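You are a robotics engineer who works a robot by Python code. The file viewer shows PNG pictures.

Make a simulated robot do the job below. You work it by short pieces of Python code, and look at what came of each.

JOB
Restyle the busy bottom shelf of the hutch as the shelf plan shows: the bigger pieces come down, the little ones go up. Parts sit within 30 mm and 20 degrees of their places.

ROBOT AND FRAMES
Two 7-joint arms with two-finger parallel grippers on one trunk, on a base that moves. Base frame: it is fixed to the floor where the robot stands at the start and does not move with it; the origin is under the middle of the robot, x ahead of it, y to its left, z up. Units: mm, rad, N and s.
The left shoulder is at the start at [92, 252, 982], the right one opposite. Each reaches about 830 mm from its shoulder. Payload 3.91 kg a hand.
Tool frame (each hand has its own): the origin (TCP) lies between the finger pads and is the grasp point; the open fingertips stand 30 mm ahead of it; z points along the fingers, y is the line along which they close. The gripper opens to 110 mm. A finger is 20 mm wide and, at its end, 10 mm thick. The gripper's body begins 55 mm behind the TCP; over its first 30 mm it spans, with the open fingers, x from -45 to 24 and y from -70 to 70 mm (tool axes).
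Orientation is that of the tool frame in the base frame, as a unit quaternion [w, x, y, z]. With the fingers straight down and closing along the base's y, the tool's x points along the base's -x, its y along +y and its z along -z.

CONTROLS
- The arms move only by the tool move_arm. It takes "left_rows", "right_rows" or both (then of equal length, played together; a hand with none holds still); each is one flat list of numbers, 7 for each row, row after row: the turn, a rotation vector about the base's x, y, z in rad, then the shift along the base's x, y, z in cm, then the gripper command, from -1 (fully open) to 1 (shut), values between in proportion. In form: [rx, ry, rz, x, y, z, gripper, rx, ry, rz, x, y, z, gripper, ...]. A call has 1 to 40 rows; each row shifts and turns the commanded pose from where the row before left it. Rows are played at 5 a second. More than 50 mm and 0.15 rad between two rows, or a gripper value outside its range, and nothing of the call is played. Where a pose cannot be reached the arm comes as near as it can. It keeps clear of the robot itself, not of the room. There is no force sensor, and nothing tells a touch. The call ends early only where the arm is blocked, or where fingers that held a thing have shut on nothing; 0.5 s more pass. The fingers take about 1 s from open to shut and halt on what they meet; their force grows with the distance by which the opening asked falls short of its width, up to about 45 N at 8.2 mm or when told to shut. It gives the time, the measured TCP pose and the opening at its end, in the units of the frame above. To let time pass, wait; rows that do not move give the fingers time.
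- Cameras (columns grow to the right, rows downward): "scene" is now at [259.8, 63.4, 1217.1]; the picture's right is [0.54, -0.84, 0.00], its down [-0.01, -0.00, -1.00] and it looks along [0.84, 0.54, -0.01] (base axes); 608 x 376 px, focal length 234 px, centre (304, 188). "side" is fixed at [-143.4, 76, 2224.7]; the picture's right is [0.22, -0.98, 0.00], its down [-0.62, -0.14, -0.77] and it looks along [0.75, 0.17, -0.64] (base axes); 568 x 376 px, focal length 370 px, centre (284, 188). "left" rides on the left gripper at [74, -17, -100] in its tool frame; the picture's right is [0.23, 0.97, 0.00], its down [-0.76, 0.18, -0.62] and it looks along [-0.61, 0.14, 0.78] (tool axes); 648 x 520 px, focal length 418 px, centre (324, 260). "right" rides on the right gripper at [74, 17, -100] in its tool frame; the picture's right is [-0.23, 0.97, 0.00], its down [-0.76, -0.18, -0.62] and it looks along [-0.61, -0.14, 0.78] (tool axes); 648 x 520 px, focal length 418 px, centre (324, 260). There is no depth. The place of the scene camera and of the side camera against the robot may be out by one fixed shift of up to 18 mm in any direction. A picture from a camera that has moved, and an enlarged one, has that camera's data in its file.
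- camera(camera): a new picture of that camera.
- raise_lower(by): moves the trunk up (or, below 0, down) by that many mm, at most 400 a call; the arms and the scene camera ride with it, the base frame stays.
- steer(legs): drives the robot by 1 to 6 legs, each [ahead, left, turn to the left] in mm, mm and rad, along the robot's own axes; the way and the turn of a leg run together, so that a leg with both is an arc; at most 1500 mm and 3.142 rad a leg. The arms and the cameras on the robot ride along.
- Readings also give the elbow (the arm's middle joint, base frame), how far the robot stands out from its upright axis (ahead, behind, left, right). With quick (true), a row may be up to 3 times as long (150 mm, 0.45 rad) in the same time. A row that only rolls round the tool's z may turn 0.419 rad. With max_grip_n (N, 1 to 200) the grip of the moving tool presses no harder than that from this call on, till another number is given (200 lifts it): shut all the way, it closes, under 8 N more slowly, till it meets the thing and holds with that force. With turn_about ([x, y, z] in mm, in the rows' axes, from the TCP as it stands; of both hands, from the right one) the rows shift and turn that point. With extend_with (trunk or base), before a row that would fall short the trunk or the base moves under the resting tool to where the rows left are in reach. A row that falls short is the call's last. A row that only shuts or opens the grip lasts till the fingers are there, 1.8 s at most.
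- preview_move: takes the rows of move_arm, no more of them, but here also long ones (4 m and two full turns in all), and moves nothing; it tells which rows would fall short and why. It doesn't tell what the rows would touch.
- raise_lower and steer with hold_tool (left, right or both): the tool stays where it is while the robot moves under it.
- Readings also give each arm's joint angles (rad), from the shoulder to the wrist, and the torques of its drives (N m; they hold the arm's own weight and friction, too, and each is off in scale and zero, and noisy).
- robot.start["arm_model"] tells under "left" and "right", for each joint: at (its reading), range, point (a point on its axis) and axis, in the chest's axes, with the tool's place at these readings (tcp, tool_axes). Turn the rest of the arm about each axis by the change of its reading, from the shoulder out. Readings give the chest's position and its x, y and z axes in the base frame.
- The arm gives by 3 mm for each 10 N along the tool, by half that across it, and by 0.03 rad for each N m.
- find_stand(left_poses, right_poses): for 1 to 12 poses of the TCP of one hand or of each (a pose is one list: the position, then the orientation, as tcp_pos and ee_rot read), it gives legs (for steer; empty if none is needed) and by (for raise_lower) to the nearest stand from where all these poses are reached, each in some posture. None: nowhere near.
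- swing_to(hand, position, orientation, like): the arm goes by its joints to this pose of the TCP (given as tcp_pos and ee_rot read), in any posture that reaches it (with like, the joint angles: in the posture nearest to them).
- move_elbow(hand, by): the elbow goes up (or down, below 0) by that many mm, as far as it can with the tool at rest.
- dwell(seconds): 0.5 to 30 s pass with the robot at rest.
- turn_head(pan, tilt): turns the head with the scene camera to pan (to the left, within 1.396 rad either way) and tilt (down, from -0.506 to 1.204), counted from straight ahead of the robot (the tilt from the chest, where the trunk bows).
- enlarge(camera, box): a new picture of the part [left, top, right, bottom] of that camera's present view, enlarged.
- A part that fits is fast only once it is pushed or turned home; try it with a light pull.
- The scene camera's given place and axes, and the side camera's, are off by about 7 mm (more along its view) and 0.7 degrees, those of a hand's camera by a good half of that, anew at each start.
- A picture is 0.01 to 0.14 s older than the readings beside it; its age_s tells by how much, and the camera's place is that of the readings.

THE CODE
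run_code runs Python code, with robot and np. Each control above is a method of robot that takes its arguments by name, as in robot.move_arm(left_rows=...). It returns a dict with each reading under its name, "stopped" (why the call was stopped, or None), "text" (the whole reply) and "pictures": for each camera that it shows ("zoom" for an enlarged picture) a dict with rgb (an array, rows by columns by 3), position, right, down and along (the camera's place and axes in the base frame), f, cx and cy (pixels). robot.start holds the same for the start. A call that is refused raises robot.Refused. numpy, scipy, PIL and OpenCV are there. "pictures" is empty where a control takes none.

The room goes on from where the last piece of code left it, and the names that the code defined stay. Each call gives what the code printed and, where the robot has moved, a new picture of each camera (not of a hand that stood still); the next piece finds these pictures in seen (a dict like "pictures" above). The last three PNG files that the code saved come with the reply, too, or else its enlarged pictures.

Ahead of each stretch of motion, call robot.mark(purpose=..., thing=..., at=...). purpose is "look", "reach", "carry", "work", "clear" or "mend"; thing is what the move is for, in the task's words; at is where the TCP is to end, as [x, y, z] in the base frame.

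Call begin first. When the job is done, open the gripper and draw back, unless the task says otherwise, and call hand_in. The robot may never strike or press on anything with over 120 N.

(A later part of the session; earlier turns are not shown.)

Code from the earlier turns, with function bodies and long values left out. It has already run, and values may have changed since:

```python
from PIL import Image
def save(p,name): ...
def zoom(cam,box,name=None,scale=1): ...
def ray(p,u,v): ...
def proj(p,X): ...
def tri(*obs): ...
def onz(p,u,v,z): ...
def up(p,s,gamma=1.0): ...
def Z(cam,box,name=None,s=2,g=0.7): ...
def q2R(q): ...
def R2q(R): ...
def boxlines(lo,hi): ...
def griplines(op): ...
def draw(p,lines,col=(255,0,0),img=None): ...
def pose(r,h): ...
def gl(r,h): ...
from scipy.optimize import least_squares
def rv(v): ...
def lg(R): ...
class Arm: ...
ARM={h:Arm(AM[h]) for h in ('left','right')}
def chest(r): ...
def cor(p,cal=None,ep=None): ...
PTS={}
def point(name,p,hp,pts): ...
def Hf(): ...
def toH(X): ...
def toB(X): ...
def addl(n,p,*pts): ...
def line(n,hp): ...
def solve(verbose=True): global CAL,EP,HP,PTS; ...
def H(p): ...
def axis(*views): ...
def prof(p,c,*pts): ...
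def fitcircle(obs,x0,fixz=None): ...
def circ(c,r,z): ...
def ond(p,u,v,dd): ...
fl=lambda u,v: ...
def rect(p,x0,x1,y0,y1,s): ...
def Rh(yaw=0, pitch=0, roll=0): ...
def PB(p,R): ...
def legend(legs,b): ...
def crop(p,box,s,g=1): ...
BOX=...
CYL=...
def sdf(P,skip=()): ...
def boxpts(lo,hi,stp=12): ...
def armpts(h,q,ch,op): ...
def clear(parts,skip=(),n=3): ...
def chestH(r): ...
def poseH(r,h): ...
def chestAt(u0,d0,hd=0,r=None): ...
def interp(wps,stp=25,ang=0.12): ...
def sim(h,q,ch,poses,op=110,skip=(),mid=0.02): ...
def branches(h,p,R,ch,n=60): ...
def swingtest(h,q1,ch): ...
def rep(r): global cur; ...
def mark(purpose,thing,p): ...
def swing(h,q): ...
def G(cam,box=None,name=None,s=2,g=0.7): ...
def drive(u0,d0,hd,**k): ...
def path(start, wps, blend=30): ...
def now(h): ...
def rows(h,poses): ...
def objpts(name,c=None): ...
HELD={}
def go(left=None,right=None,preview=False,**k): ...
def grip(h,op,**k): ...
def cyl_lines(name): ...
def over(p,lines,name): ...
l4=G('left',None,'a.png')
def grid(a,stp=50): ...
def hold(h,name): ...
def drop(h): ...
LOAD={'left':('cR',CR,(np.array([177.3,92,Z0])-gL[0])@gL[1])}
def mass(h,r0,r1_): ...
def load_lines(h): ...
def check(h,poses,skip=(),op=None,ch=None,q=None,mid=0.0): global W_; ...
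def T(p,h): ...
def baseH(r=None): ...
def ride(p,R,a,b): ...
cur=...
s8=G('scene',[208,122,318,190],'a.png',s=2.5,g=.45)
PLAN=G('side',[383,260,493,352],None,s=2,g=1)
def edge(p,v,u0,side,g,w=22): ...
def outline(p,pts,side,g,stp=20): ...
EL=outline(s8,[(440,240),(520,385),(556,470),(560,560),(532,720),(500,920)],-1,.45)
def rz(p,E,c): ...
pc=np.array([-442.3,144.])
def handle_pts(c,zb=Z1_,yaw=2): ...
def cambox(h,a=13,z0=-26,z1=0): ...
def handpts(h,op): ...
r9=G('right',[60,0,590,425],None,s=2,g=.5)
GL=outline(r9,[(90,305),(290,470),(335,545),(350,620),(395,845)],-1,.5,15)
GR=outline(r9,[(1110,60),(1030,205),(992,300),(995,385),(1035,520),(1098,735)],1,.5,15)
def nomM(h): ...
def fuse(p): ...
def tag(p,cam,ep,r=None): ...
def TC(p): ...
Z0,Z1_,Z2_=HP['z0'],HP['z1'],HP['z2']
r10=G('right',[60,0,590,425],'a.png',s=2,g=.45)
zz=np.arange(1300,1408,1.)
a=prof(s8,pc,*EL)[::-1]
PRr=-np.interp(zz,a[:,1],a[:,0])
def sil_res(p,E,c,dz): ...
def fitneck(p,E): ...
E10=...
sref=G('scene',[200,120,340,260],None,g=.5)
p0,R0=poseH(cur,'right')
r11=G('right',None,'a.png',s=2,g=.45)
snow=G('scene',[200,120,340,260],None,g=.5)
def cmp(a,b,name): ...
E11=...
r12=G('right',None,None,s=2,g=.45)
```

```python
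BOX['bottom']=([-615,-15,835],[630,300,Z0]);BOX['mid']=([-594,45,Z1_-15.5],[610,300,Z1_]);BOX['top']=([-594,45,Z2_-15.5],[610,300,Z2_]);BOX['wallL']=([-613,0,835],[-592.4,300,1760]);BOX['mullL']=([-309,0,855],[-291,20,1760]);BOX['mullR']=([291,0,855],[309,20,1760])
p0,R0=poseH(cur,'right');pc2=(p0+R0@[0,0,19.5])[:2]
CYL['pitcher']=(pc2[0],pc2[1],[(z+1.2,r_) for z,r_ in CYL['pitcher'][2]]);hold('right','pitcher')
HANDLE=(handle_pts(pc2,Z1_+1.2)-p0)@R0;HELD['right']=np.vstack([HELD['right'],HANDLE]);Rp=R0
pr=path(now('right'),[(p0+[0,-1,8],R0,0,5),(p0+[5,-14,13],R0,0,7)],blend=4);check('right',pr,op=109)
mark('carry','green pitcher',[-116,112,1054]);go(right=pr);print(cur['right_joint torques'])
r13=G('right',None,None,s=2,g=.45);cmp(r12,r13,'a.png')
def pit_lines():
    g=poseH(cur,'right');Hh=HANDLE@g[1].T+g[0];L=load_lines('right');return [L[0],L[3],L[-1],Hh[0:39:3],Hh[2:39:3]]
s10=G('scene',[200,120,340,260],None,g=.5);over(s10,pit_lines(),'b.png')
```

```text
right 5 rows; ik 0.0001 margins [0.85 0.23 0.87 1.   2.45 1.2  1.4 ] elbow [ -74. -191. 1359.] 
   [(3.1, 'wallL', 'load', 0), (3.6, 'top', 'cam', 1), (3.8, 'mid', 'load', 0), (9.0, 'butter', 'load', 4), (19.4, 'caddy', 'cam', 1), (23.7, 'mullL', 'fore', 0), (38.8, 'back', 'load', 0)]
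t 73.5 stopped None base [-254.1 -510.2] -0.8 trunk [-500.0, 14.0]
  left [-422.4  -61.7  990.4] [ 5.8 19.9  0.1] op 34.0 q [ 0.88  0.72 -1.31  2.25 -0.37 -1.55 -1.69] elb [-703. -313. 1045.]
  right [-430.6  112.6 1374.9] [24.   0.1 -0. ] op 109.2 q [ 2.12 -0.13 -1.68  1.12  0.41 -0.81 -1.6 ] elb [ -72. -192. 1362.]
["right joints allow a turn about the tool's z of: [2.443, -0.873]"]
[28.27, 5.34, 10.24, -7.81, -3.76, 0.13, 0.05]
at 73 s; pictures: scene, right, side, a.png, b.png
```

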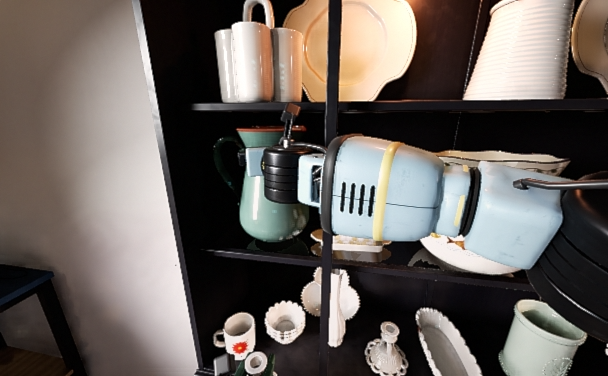

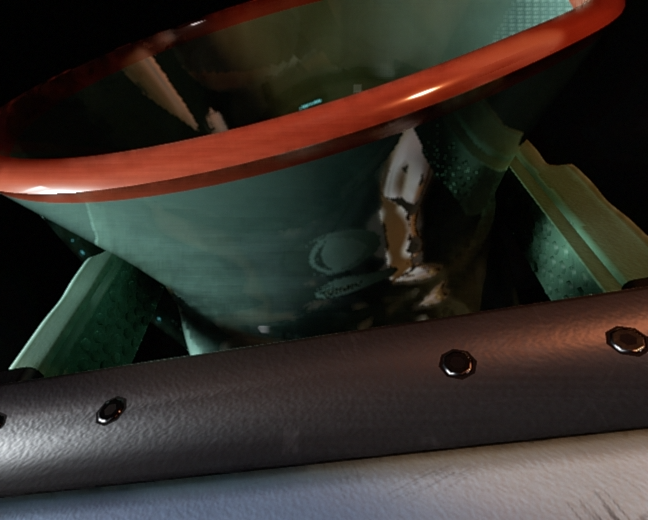

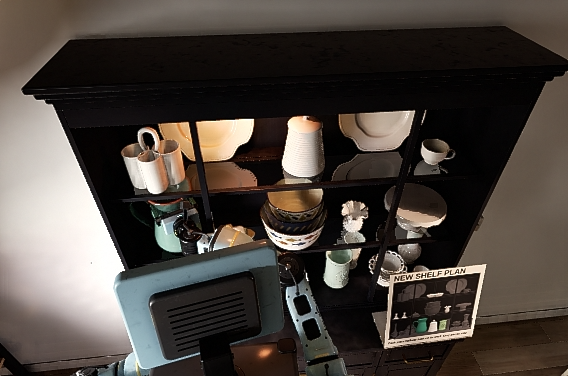

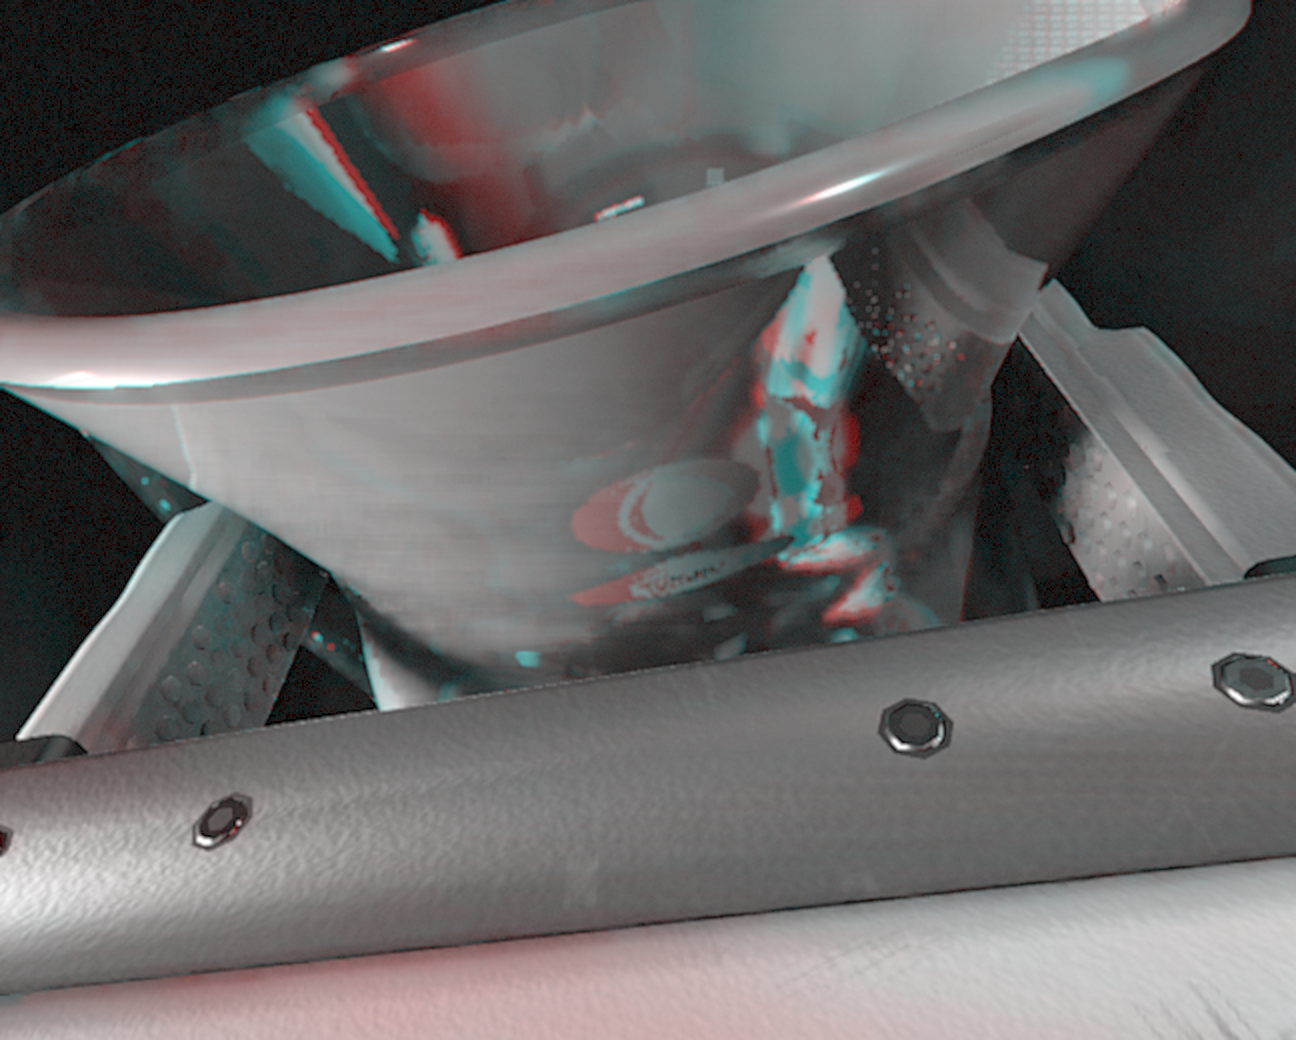

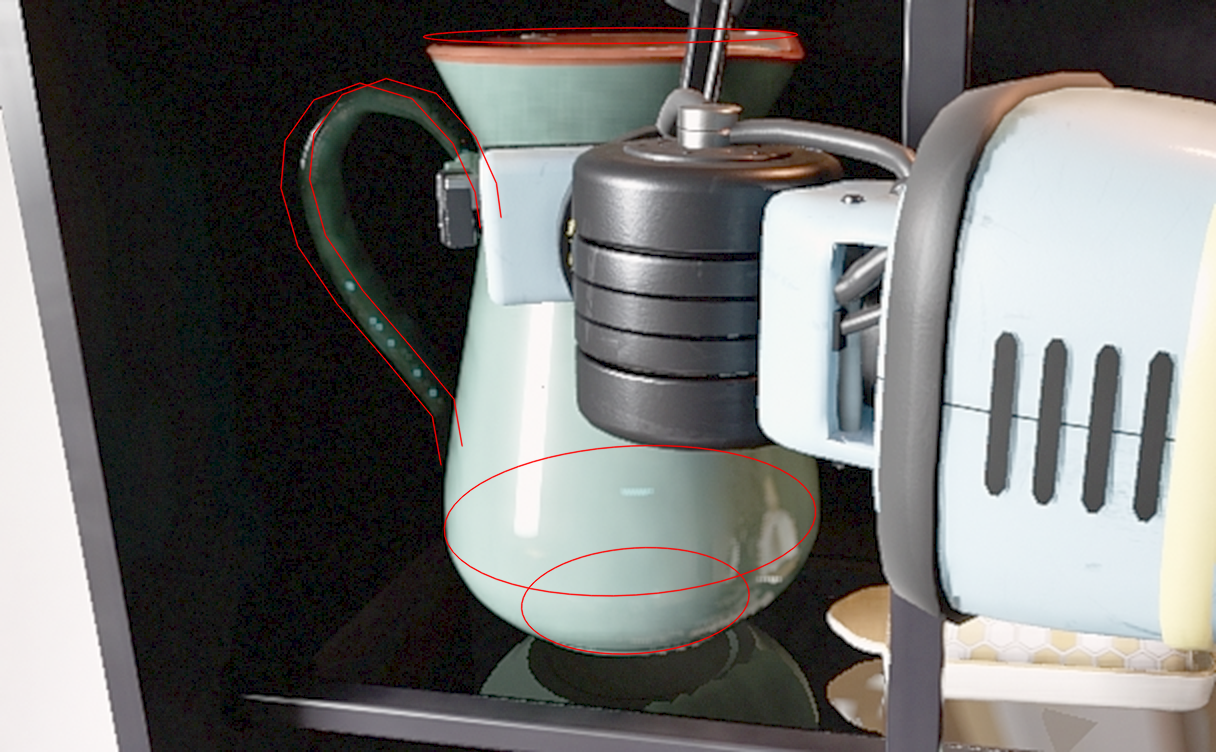

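```python
def pitpose(u,d,zb,yaw):
    R=rv([0,0,np.radians(yaw-24)])@Rp;return np.array([u,d,zb])-R@LOAD['right'][2],R
print(LOAD['right'][2])
pr=path(now('right'),[pitpose(-438,85,Z1_+24,24)+(0,18),pitpose(-434,-25,Z1_+26,24)+(0,28),pitpose(-425,-110,Z1_+32,34)+(0,28),pitpose(-250,-110,Z1_+38,38)+(0,32),pitpose(-150,-75,Z1_+38,40)+(0,32)],blend=40)
check('right',pr,op=109);go(right=pr,preview=True)
```

```text
[-193.931    0.56    20.162]
right 21 rows; ik 0.0 margins [0.67 0.28 0.89 0.13 2.14 0.71 1.18] elbow [ 272. -330. 1339.] 
   [(7.4, 'butter', 'load', 2), (9.1, 'wallL', 'load', 0), (11.7, 'top', 'cam', 0), (14.5, 'mid', 'load', 0), (26.1, 'caddy', 'cam', 0), (27.9, 'mullL', 'load', 13), (45.8, 'plateL', 'load', 0)]
every row is in reach
at 73 s; pictures: scene, side
```

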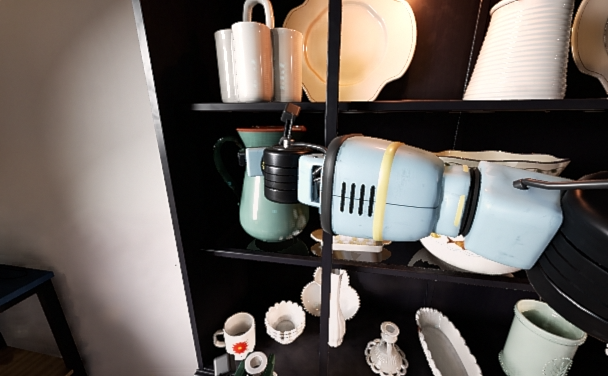

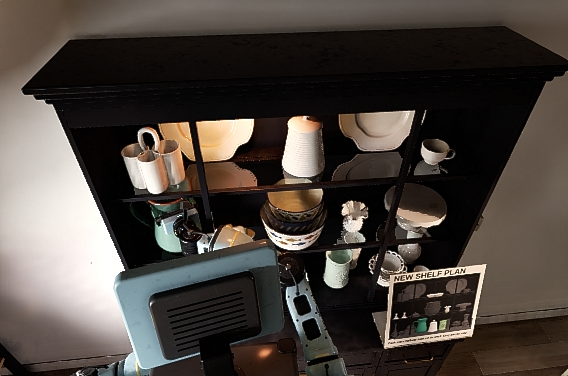

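```python
go(right=pr)
r14=G('right',None,None,s=2,g=.45);cmp(r12,r14,'a.png')
Image.fromarray(grid(rect(PLAN,-85,125,-40,110,8))).save('b.png')
```

```text
t 78.2 stopped None base [-254.2 -510.2] -0.8 trunk [-500.0, 14.0]
  left [-422.1  -62.   989.9] [ 5.8 20.1  0. ] op 34.0 q [ 0.87  0.72 -1.32  2.24 -0.37 -1.55 -1.69] elb [-702. -311. 1045.]
  right [-134.7  -89.8 1399.9] [39.5  0.2  0.6] op 109.2 q [ 2.26  1.05 -1.54  2.35  0.71 -0.66 -1.81] elb [ 273. -333. 1340.]
["right joints allow a turn about the tool's z of: [6.109, -1.92]"]
at 78 s; pictures: scene, right, side, a.png, b.png
```

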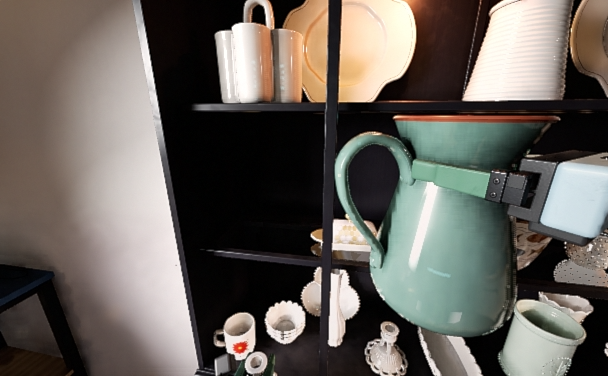

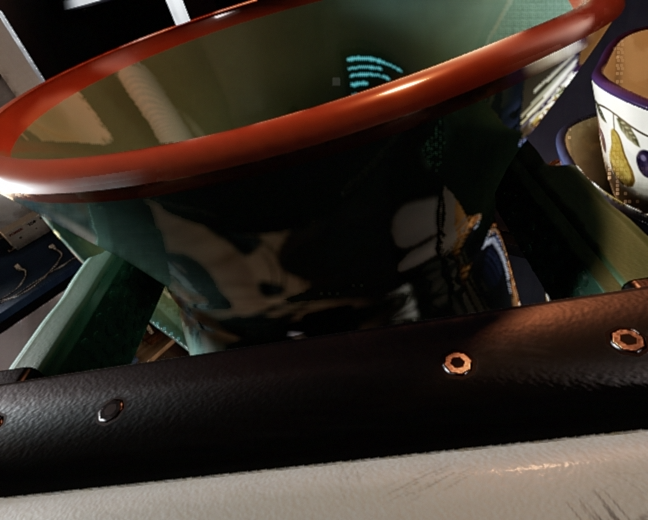

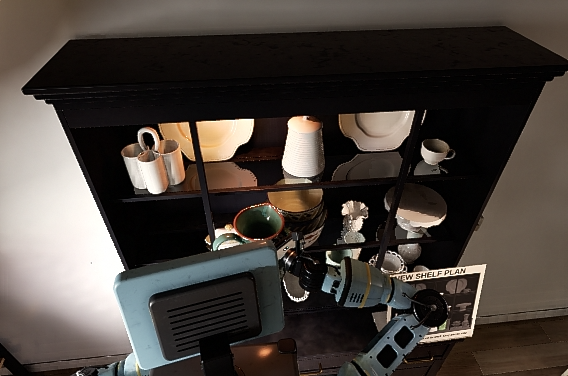

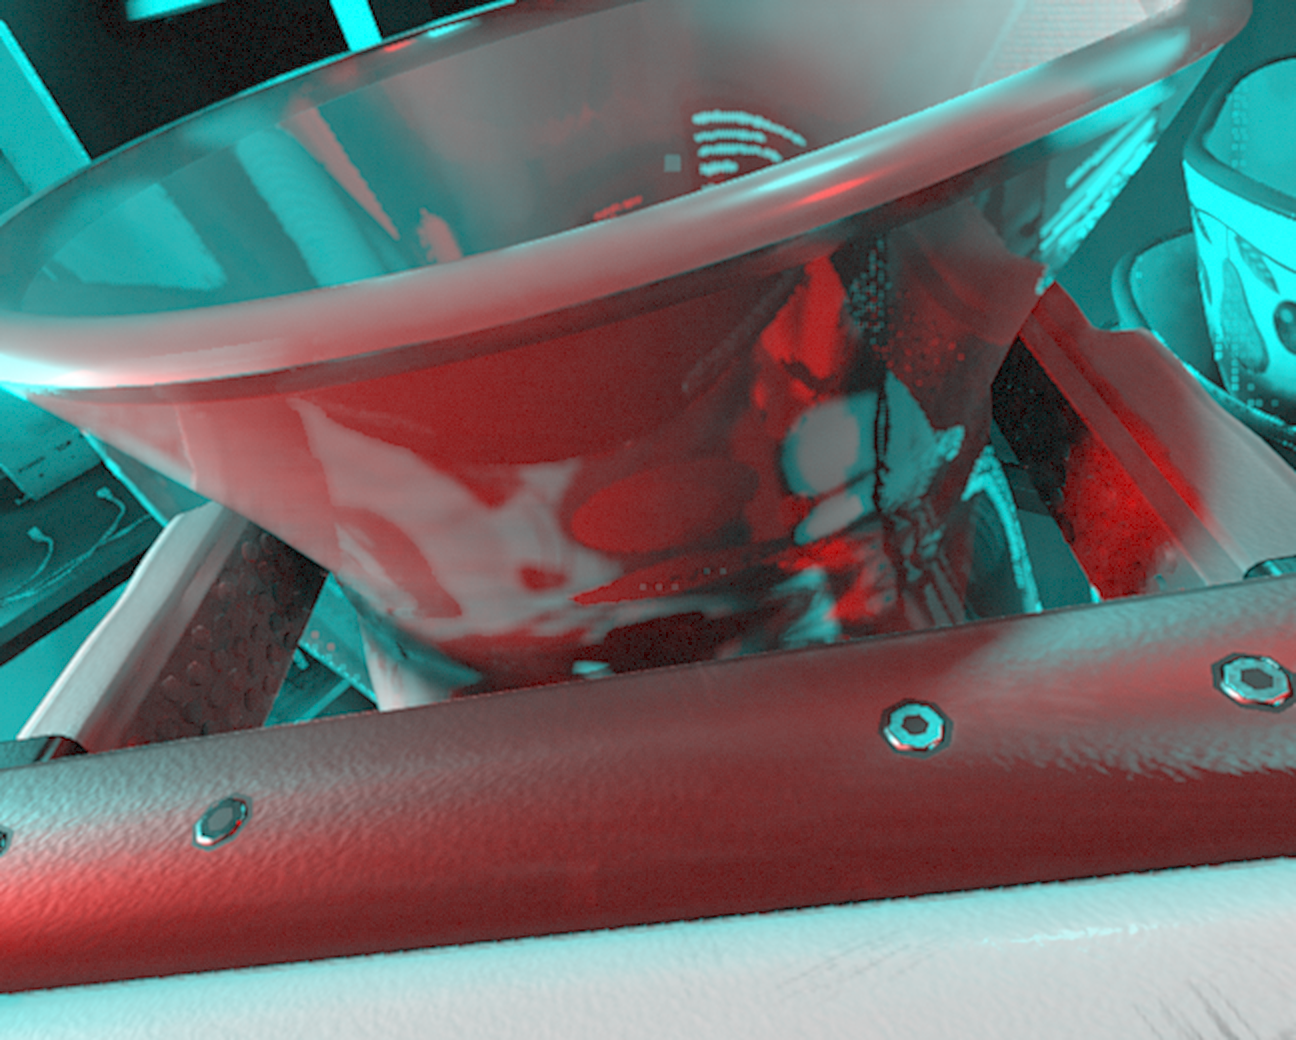

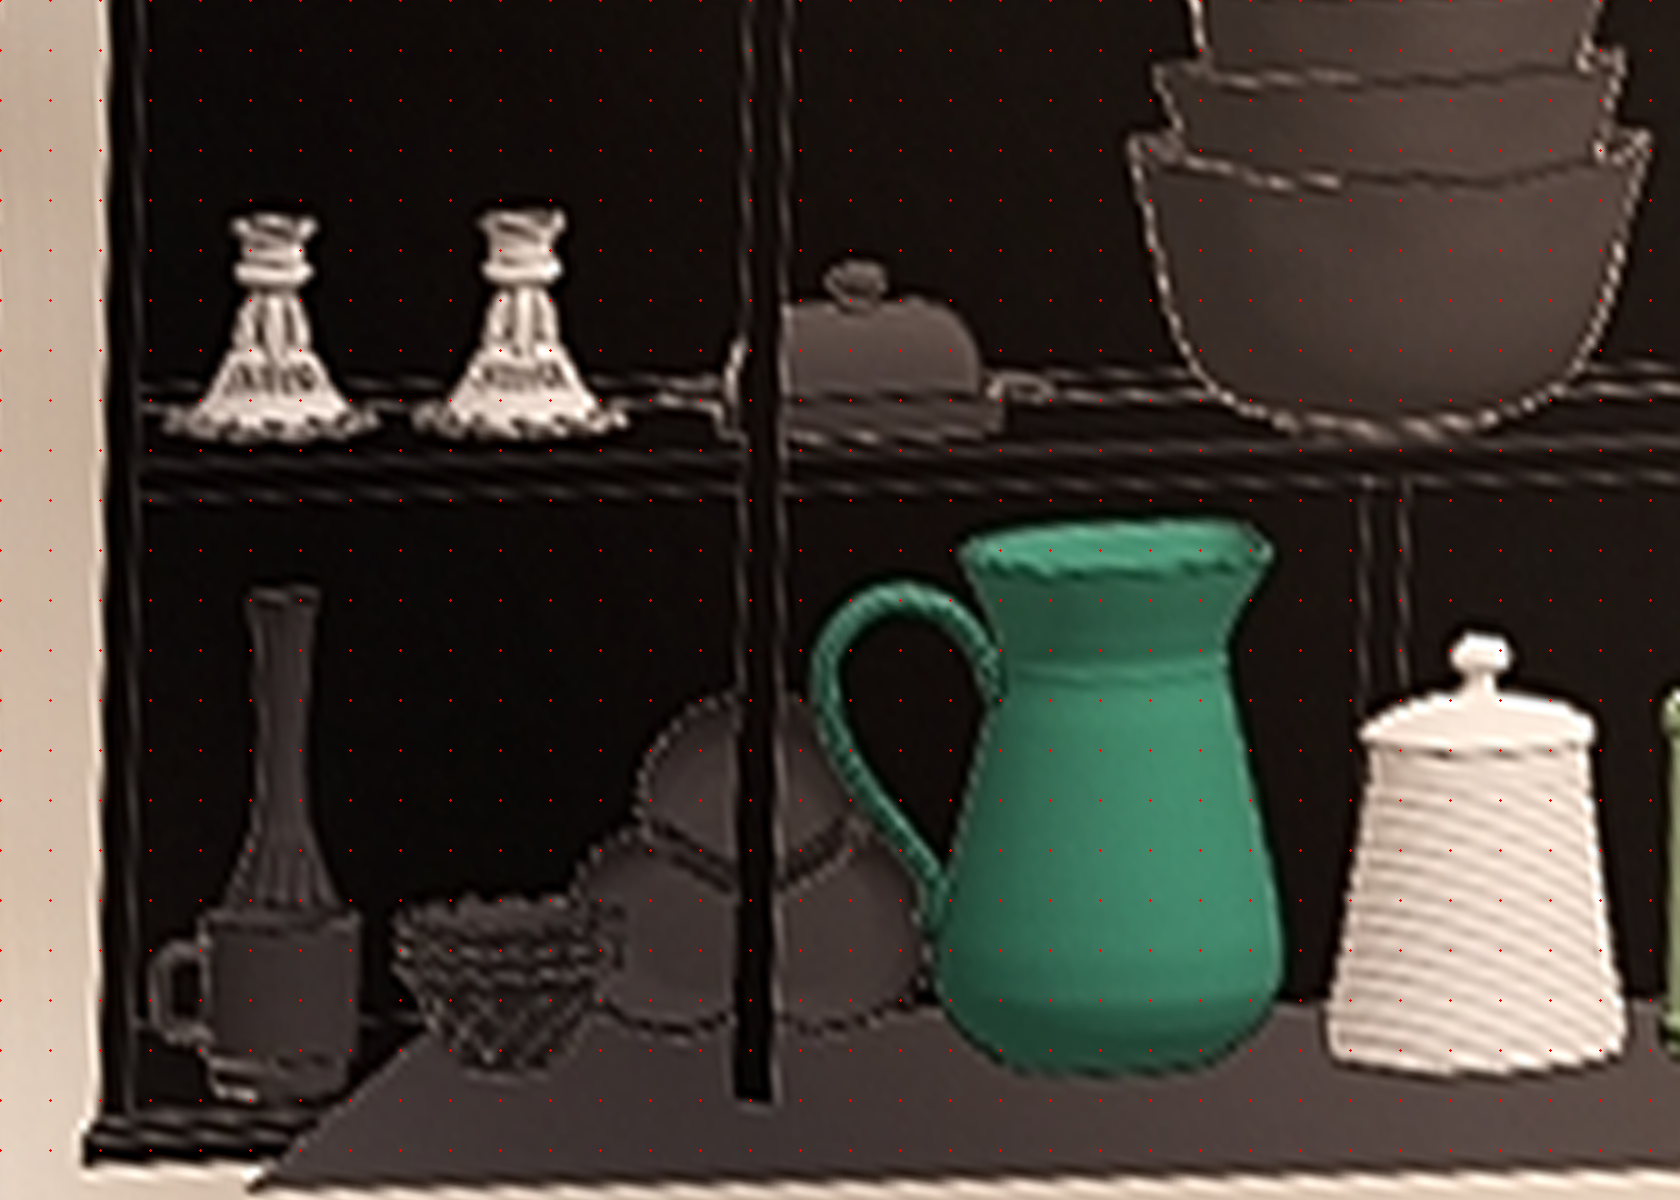

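```python
from scipy.spatial.distance import cdist
def cloud(h,q,ch,op):
    parts=armpts(h,q,ch,op);t,R,_,_=ARM[h].fk(q,ch)
    if h in HELD:parts['load']=(HELD[h]@R.T+t,0)
    return np.vstack([p for p,_ in parts.values()]),np.concatenate([np.full(len(p),r_) for p,r_ in parts.values()]),sum([[k]*len(p) for k,(p,_) in parts.items()],[])
def between(left=None,right=None,ch=None,qs=None):
    ch=chestH(cur) if ch is None else ch;seq={'left':left or [],'right':right or []};q={h:np.array(cur[h+'_joint angles']) for h in seq} if qs is None else dict(qs);best=(1e9,)
    for i in range(max(len(s) for s in seq.values())):
        for h in seq:
            if i<len(seq[h]):q[h]=ARM[h].ik(*seq[h][i][:2],ch,q[h])[0]
        a,b=[cloud(h,q[h],ch,cur[h+'_opening']) for h in seq];D=cdist(a[0],b[0])-a[1][:,None]-b[1];k=np.unravel_index(D.argmin(),D.shape)
        best=min(best,(round(float(D.min()),1),a[2][k[0]],b[2][k[1]],i))
    print('between',best);return best[0]
def placepose(h,u,d,zb,R):return np.array([u,d,zb])-R@LOAD[h][2],R
Rl=Rh(5,20)
pl=path(now('left'),[([-422,-35,1120],Rl,0,40),placepose('left',-418,-30,Z1_+32,Rl)+(0,40),placepose('left',-414,133,Z1_+22,Rl)+(0,32),placepose('left',-414,133,Z1_+5,Rl)+(0,8)],blend=28)
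check('left',pl,op=34);assert between(pl)>30 and min(v[0] for v in W_.values())>4
mark('carry','right candlestick',pl[-1][0]);go(left=pl)
s11=G('scene',[225,200,335,268],'a.png',g=.7);l6=G('left',None,'b.png')
```

```text
left 18 rows; ik 0.0 margins [1.48 0.86 1.26 0.15 2.51 0.1  0.81] elbow [-631. -190. 1174.] 
   [(3.7, 'mid', 'load', 17), (9.2, 'butter', 'body', 17), (42.3, 'mullL', 'body', 13), (56.2, 'bottom', 'load', 0), (57.3, 'top', 'cam', 13), (63.0, 'mug', 'load', 2), (68.1, 'wallL', 'fore', 15)]
between (70.8, 'wrist', 'load', 12)
Traceback (most recent call last):
  File "code58", line 17, in <module>
    check('left',pl,op=34);assert between(pl)>30 and min(v[0] for v in W_.values())>4
                                  ^^^^^^^^^^^^^^^^^^^^^^^^^^^^^^^^^^^^^^^^^^^^^^^^^^^
AssertionError
at 78 s; pictures: none, as the robot has not moved
```

```python
Ru=Rh(-8,20)
pl=path(now('left'),[([-428,-33,1120],Ru,0,40),placepose('left',-425,-28,Z1_+32,Ru)+(0,40),placepose('left',-414,133,Z1_+20,Rl)+(0,32),placepose('left',-414,133,Z1_-2.2,Rl)+(0,7)],blend=28)
check('left',pl,op=34,skip=('mid',));check('left',pl[:-5],op=34);assert between(pl)>30 and min(v[0] for v in W_.values())>8
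mark('carry','right candlestick',pl[-1][0]);go(left=pl);print(cur['left_joint torques'])
s11=G('scene',[225,200,335,268],'a.png',g=.7);l6=G('left',None,'b.png');d6=G('side',[140,205,240,271],'c.png',g=.7)
```

```text
left 19 rows; ik 0.0001 margins [1.4  0.91 1.26 0.11 2.31 0.44 0.9 ] elbow [-644. -192. 1194.] 
   [(7.8, 'butter', 'body', 18), (43.6, 'mullL', 'body', 14), (56.1, 'bottom', 'load', 0), (58.9, 'top', 'cam', 13), (61.3, 'mug', 'load', 2), (65.2, 'wallL', 'fore', 16), (75.2, 'caddy', 'cam', 13)]
left 14 rows; ik 0.0001 margins [1.41 0.95 1.26 0.11 2.31 0.44 0.9 ] elbow [-656. -196. 1204.] 
   [(13.9, 'butter', 'load', 13), (20.5, 'mid', 'load', 13), (46.6, 'mullL', 'body', 13), (56.1, 'bottom', 'load', 0), (58.9, 'top', 'cam', 13), (61.3, 'mug', 'load', 2), (73.9, 'wallL', 'fore', 13)]
between (82.9, 'wrist', 'load', 13)
t 82.4 stopped None base [-254.2 -510.2] -0.8 trunk [-500.0, 14.0]
  left [-412.1  130.  1247.4] [ 5.2 19.6  0.3] op 34.0 q [ 1.54  0.52 -1.08  1.73  0.31 -1.42 -2.07] elb [-645. -191. 1198.]
  right [-134.6  -90.  1400. ] [40.1  0.2  0.4] op 109.2 q [ 2.26  1.05 -1.54  2.35  0.71 -0.65 -1.82] elb [ 274. -332. 1340.]
["left joints allow a turn about the tool's z of: [1.92, -3.491]"]
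[24.23, 0.11, 7.08, 2.67, -0.37, 0.46, -0.05]
at 82 s; pictures: scene, right, left, side, a.png, b.png, c.png
```

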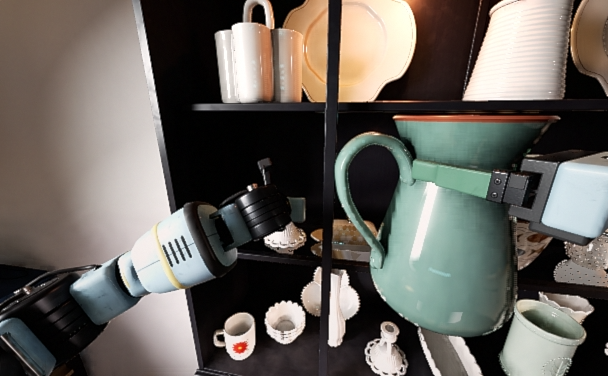

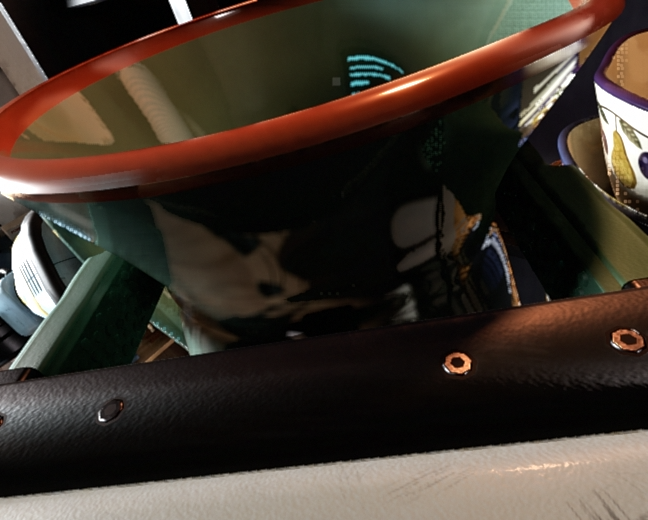

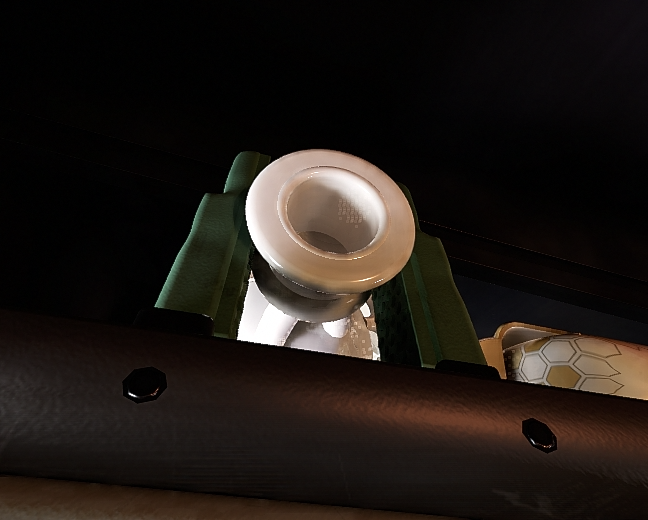

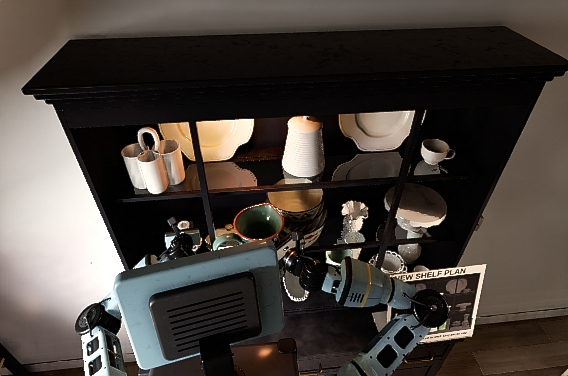

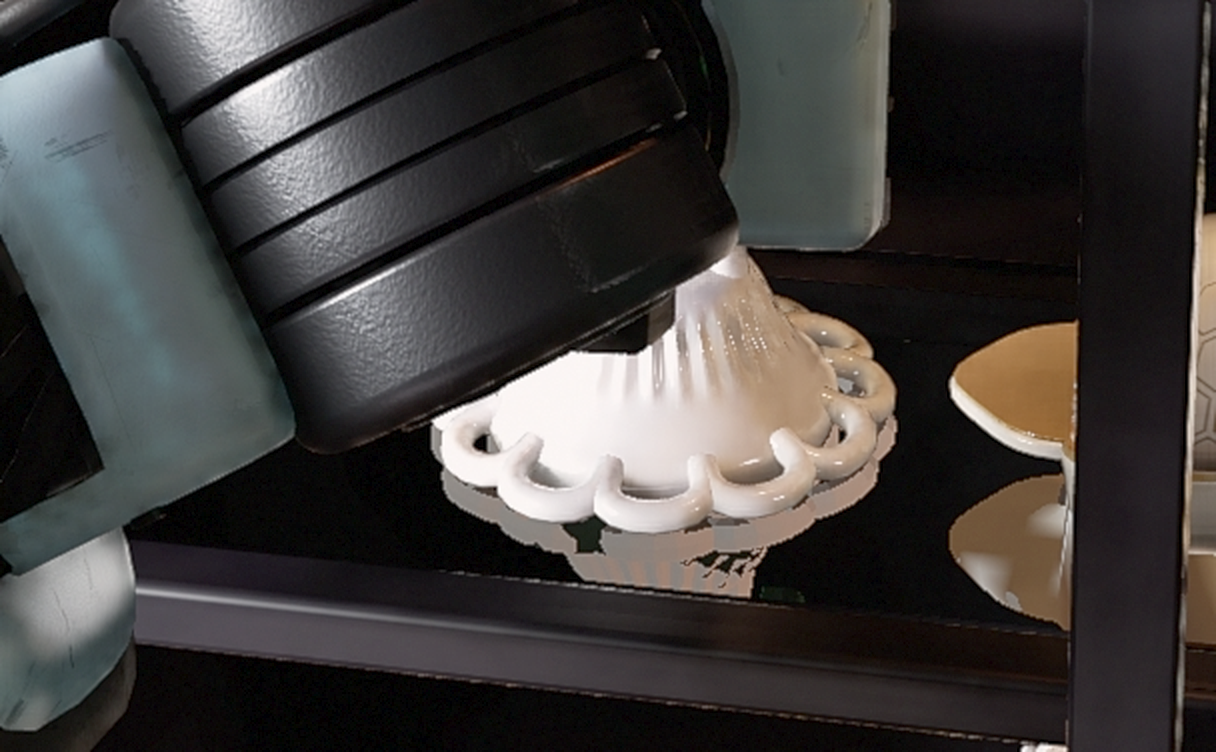

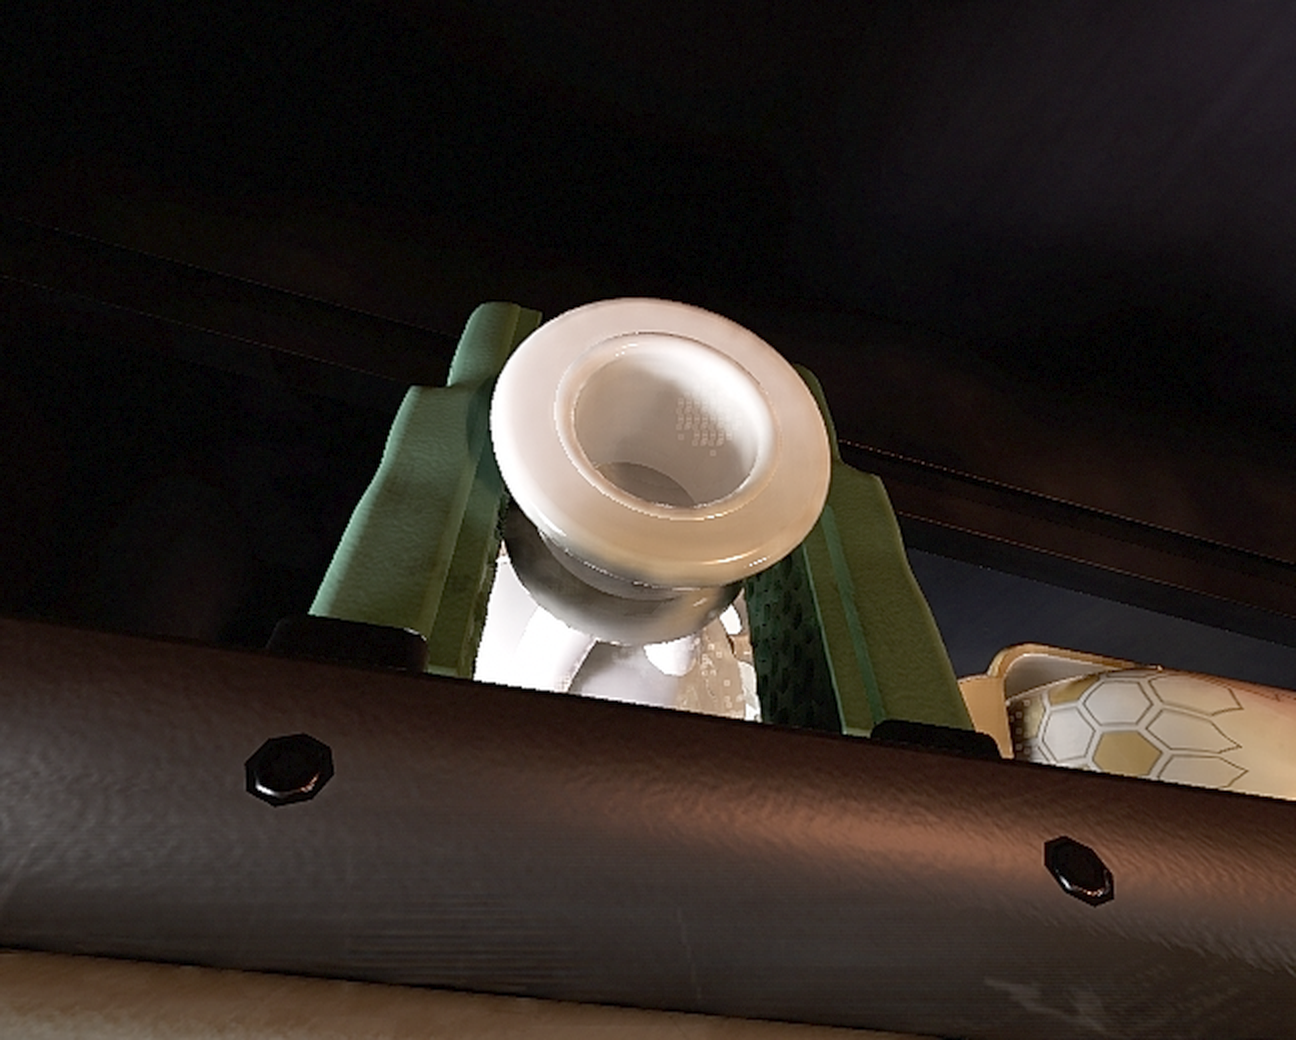

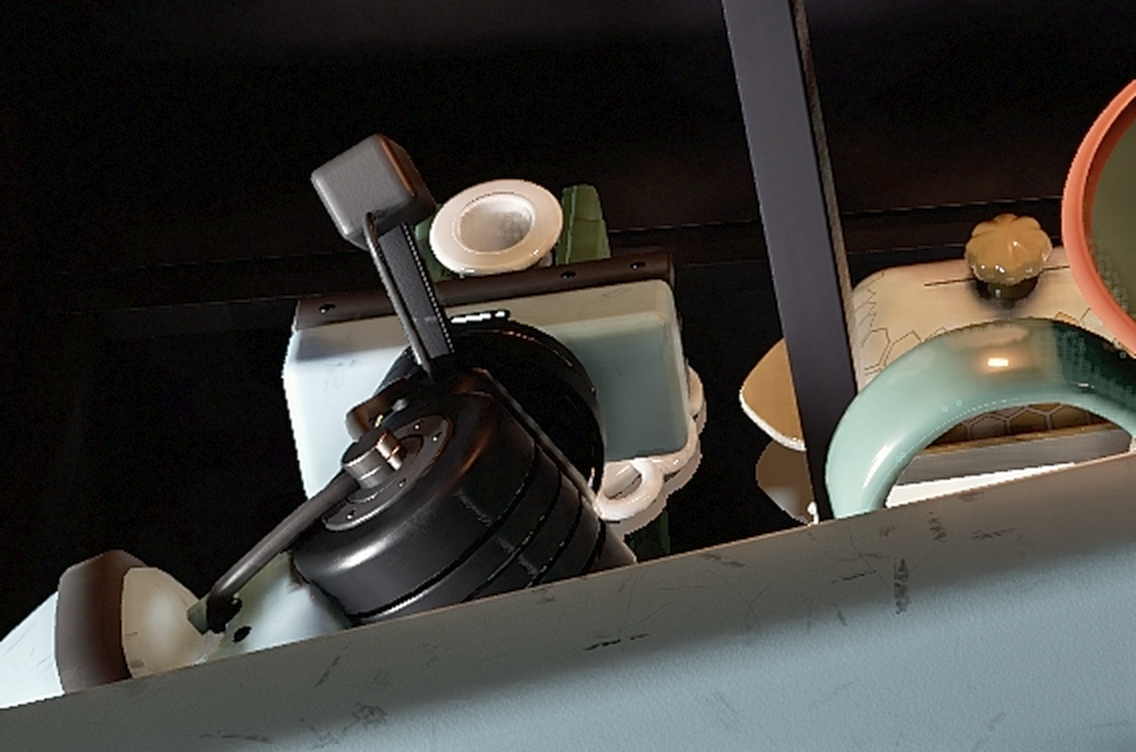

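```python
c=toH(PTS['cL']);print(c);CYL['cL']=(c[0],c[1],[(z-CYL['cL'][2][0][0]+Z0,r_) for z,r_ in CYL['cL'][2]])
b=toH(PTS['bud']);print(b);CYL['bud']=(b[0],b[1],[(z+2,r_) for z,r_ in CYL['bud'][2]])
mark('clear','right candlestick',[-410,20,1275]);grip('left',70);drop('left')
p0,R0=poseH(cur,'left');Rc=Rh(-10,20);gc=np.array([c[0],c[1],c[2]-19.5])
pl=path(now('left'),[(p0-65*R0[:,2],R0,70,25),([-425,-20,1265],Ru,70,40),([-425,-55,1010],Ru,70,45),([-340,-68,990],Ru,70,45),([-225,-62,985],Rc,70,45),(gc-80*Rc[:,2],Rc,70,38),(gc,Rc,70,20)],blend=35)
check('left',pl);assert between(pl)>30 and min(v[0] for v in W_.values())>7
mark('reach','left candlestick',gc);go(left=pl)
l7=G('left',None,None);cmp(l4,l7,'a.png')
```

```text
[-147.92  107.34  959.45]
[-284.135  137.298 1083.812]
t 83.7 stopped None base [-254.1 -510.2] -0.8 trunk [-500.0, 14.0]
  left [-413.8  130.3 1246.3] [ 5.  19.8 -0. ] op 69.9 q [ 1.54  0.52 -1.08  1.73  0.31 -1.42 -2.06] elb [-648. -190. 1194.]
  right [-134.6  -90.  1399.7] [40.1  0.2  0.4] op 109.2 q [ 2.26  1.05 -1.54  2.35  0.71 -0.65 -1.82] elb [ 274. -332. 1340.]
["left joints allow a turn about the tool's z of: [1.92, -3.491]"]
cR at [-413.2  131.2 1166.5]
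left 25 rows; ik 0.0001 margins [1.42 0.3  1.18 0.11 2.36 0.42 0.94] elbow [-439. -227. 1054.] 
   [(12.0, 'butter', 'finger', 1), (14.8, 'cR', 'finger', 0), (15.1, 'cL', 'finger', 24), (24.1, 'mullL', 'finger', 15), (42.6, 'mid', 'finger', 7), (48.9, 'dish', 'finger', 24), (56.9, 'bottom', 'body', 24)]
between (76.2, 'wrist', 'load', 2)
t 89.1 stopped None base [-254.1 -510.2] -0.8 trunk [-500.0, 14.0]
  left [-146.5  106.5  940.8] [-9.6 19.9  0.1] op 69.9 q [ 1.1  -0.11 -1.32  1.02 -0.35 -0.94 -1.72] elb [-438. -228. 1054.]
  right [-134.6  -90.  1399.8] [40.2  0.3  0.3] op 109.2 q [ 2.26  1.05 -1.54  2.35  0.71 -0.65 -1.82] elb [ 274. -332. 1340.]
["left joints allow a turn about the tool's z of: [2.094, -1.396]"]
at 89 s; pictures: scene, left, side, a.png
```

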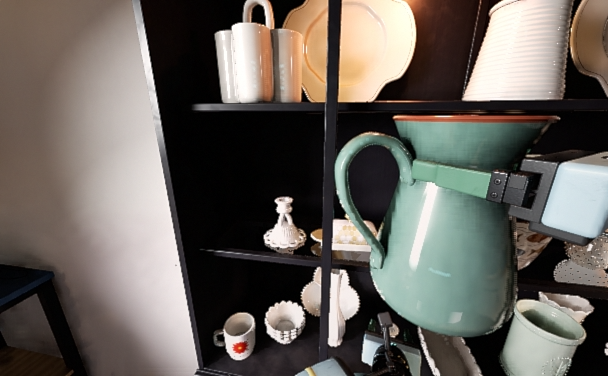

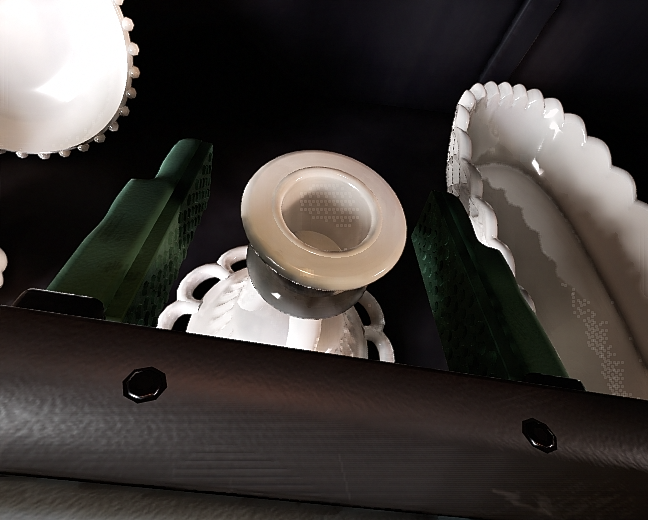

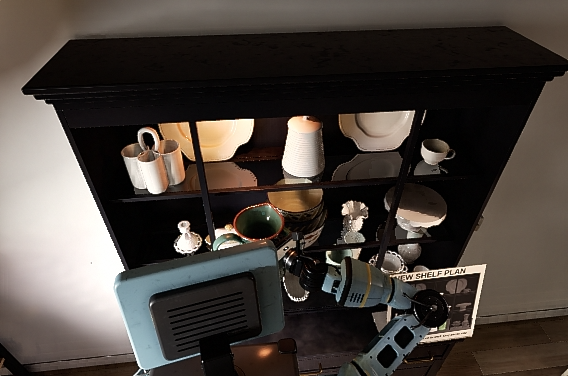

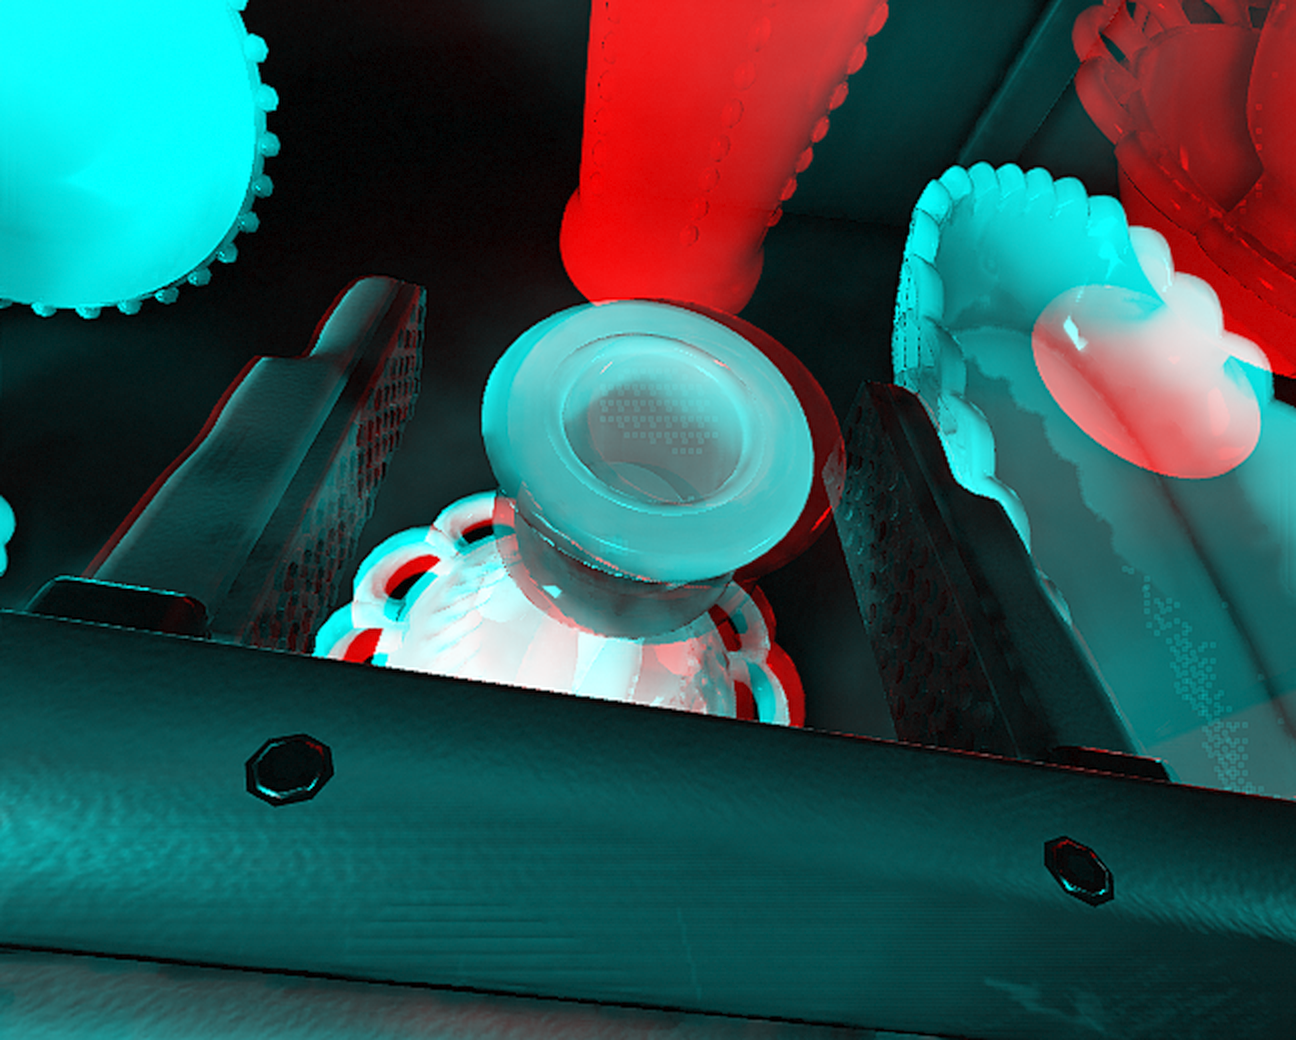

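```python
grip('left',0,max_grip_n=25)
p0,R0=poseH(cur,'left');CYL['cL']=(p0[0],p0[1]+0.7,CYL['cL'][2]);hold('left','cL')
Rl=Rh(6,20)
pl=path(now('left'),[(p0+[0,-4,35],R0,0,22),([-175,-30,985],Rc,0,35),([-235,-92,985],Rc,0,35),([-400,-92,1000],Ru,0,42),([-505,-38,1130],Ru,0,42),placepose('left',-524,-25,Z1_+32,Rh(-4,20))+(0,40),placepose('left',-527,50,Z1_+28,Rh(4,20))+(0,32),placepose('left',-528.5,133,Z1_+20,Rl)+(0,25),placepose('left',-528.5,133,Z1_-1.5,Rl)+(0,7)],blend=32)
check('left',pl,op=34,skip=('mid','bottom'));check('left',pl[2:-5],op=34);between(pl);go(left=pl,preview=True)
```

```text
t 91.1 stopped None base [-254.2 -510.2] -0.8 trunk [-500.0, 14.0]
  left [-147.   106.3  940.8] [-9.7 20.1  0. ] op 34.1 q [ 1.1  -0.11 -1.32  1.03 -0.35 -0.94 -1.72] elb [-437. -227. 1054.]
  right [-134.7  -89.9 1399.7] [40.2  0.3  0.3] op 109.2 q [ 2.26  1.05 -1.54  2.35  0.71 -0.65 -1.82] elb [ 274. -332. 1340.]
["left joints allow a turn about the tool's z of: [2.094, -1.396]"]
left 31 rows; ik 0.0001 margins [1.41 0.3  1.15 0.07 2.19 0.5  0.84] elbow [-722. -240. 1202.] 
   [(9.3, 'cR', 'load', 29), (10.9, 'wallL', 'load', 28), (33.8, 'counter', 'load', 0), (38.2, 'mullL', 'load', 10), (39.0, 'dish', 'load', 0), (57.7, 'top', 'cam', 25), (58.5, 'bud', 'load', 2)]
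left 24 rows; ik 0.0001 margins [1.42 0.35 1.16 0.07 2.19 0.5  0.86] elbow [-733. -249. 1212.] 
   [(11.5, 'wallL', 'load', 23), (19.9, 'cR', 'load', 23), (21.1, 'mid', 'load', 17), (35.3, 'bottom', 'load', 0), (38.2, 'mullL', 'load', 8), (41.5, 'dish', 'load', 0), (57.7, 'top', 'cam', 23)]
between (89.2, 'cam', 'load', 6)
every row is in reach
at 91 s; pictures: scene, left, side
```

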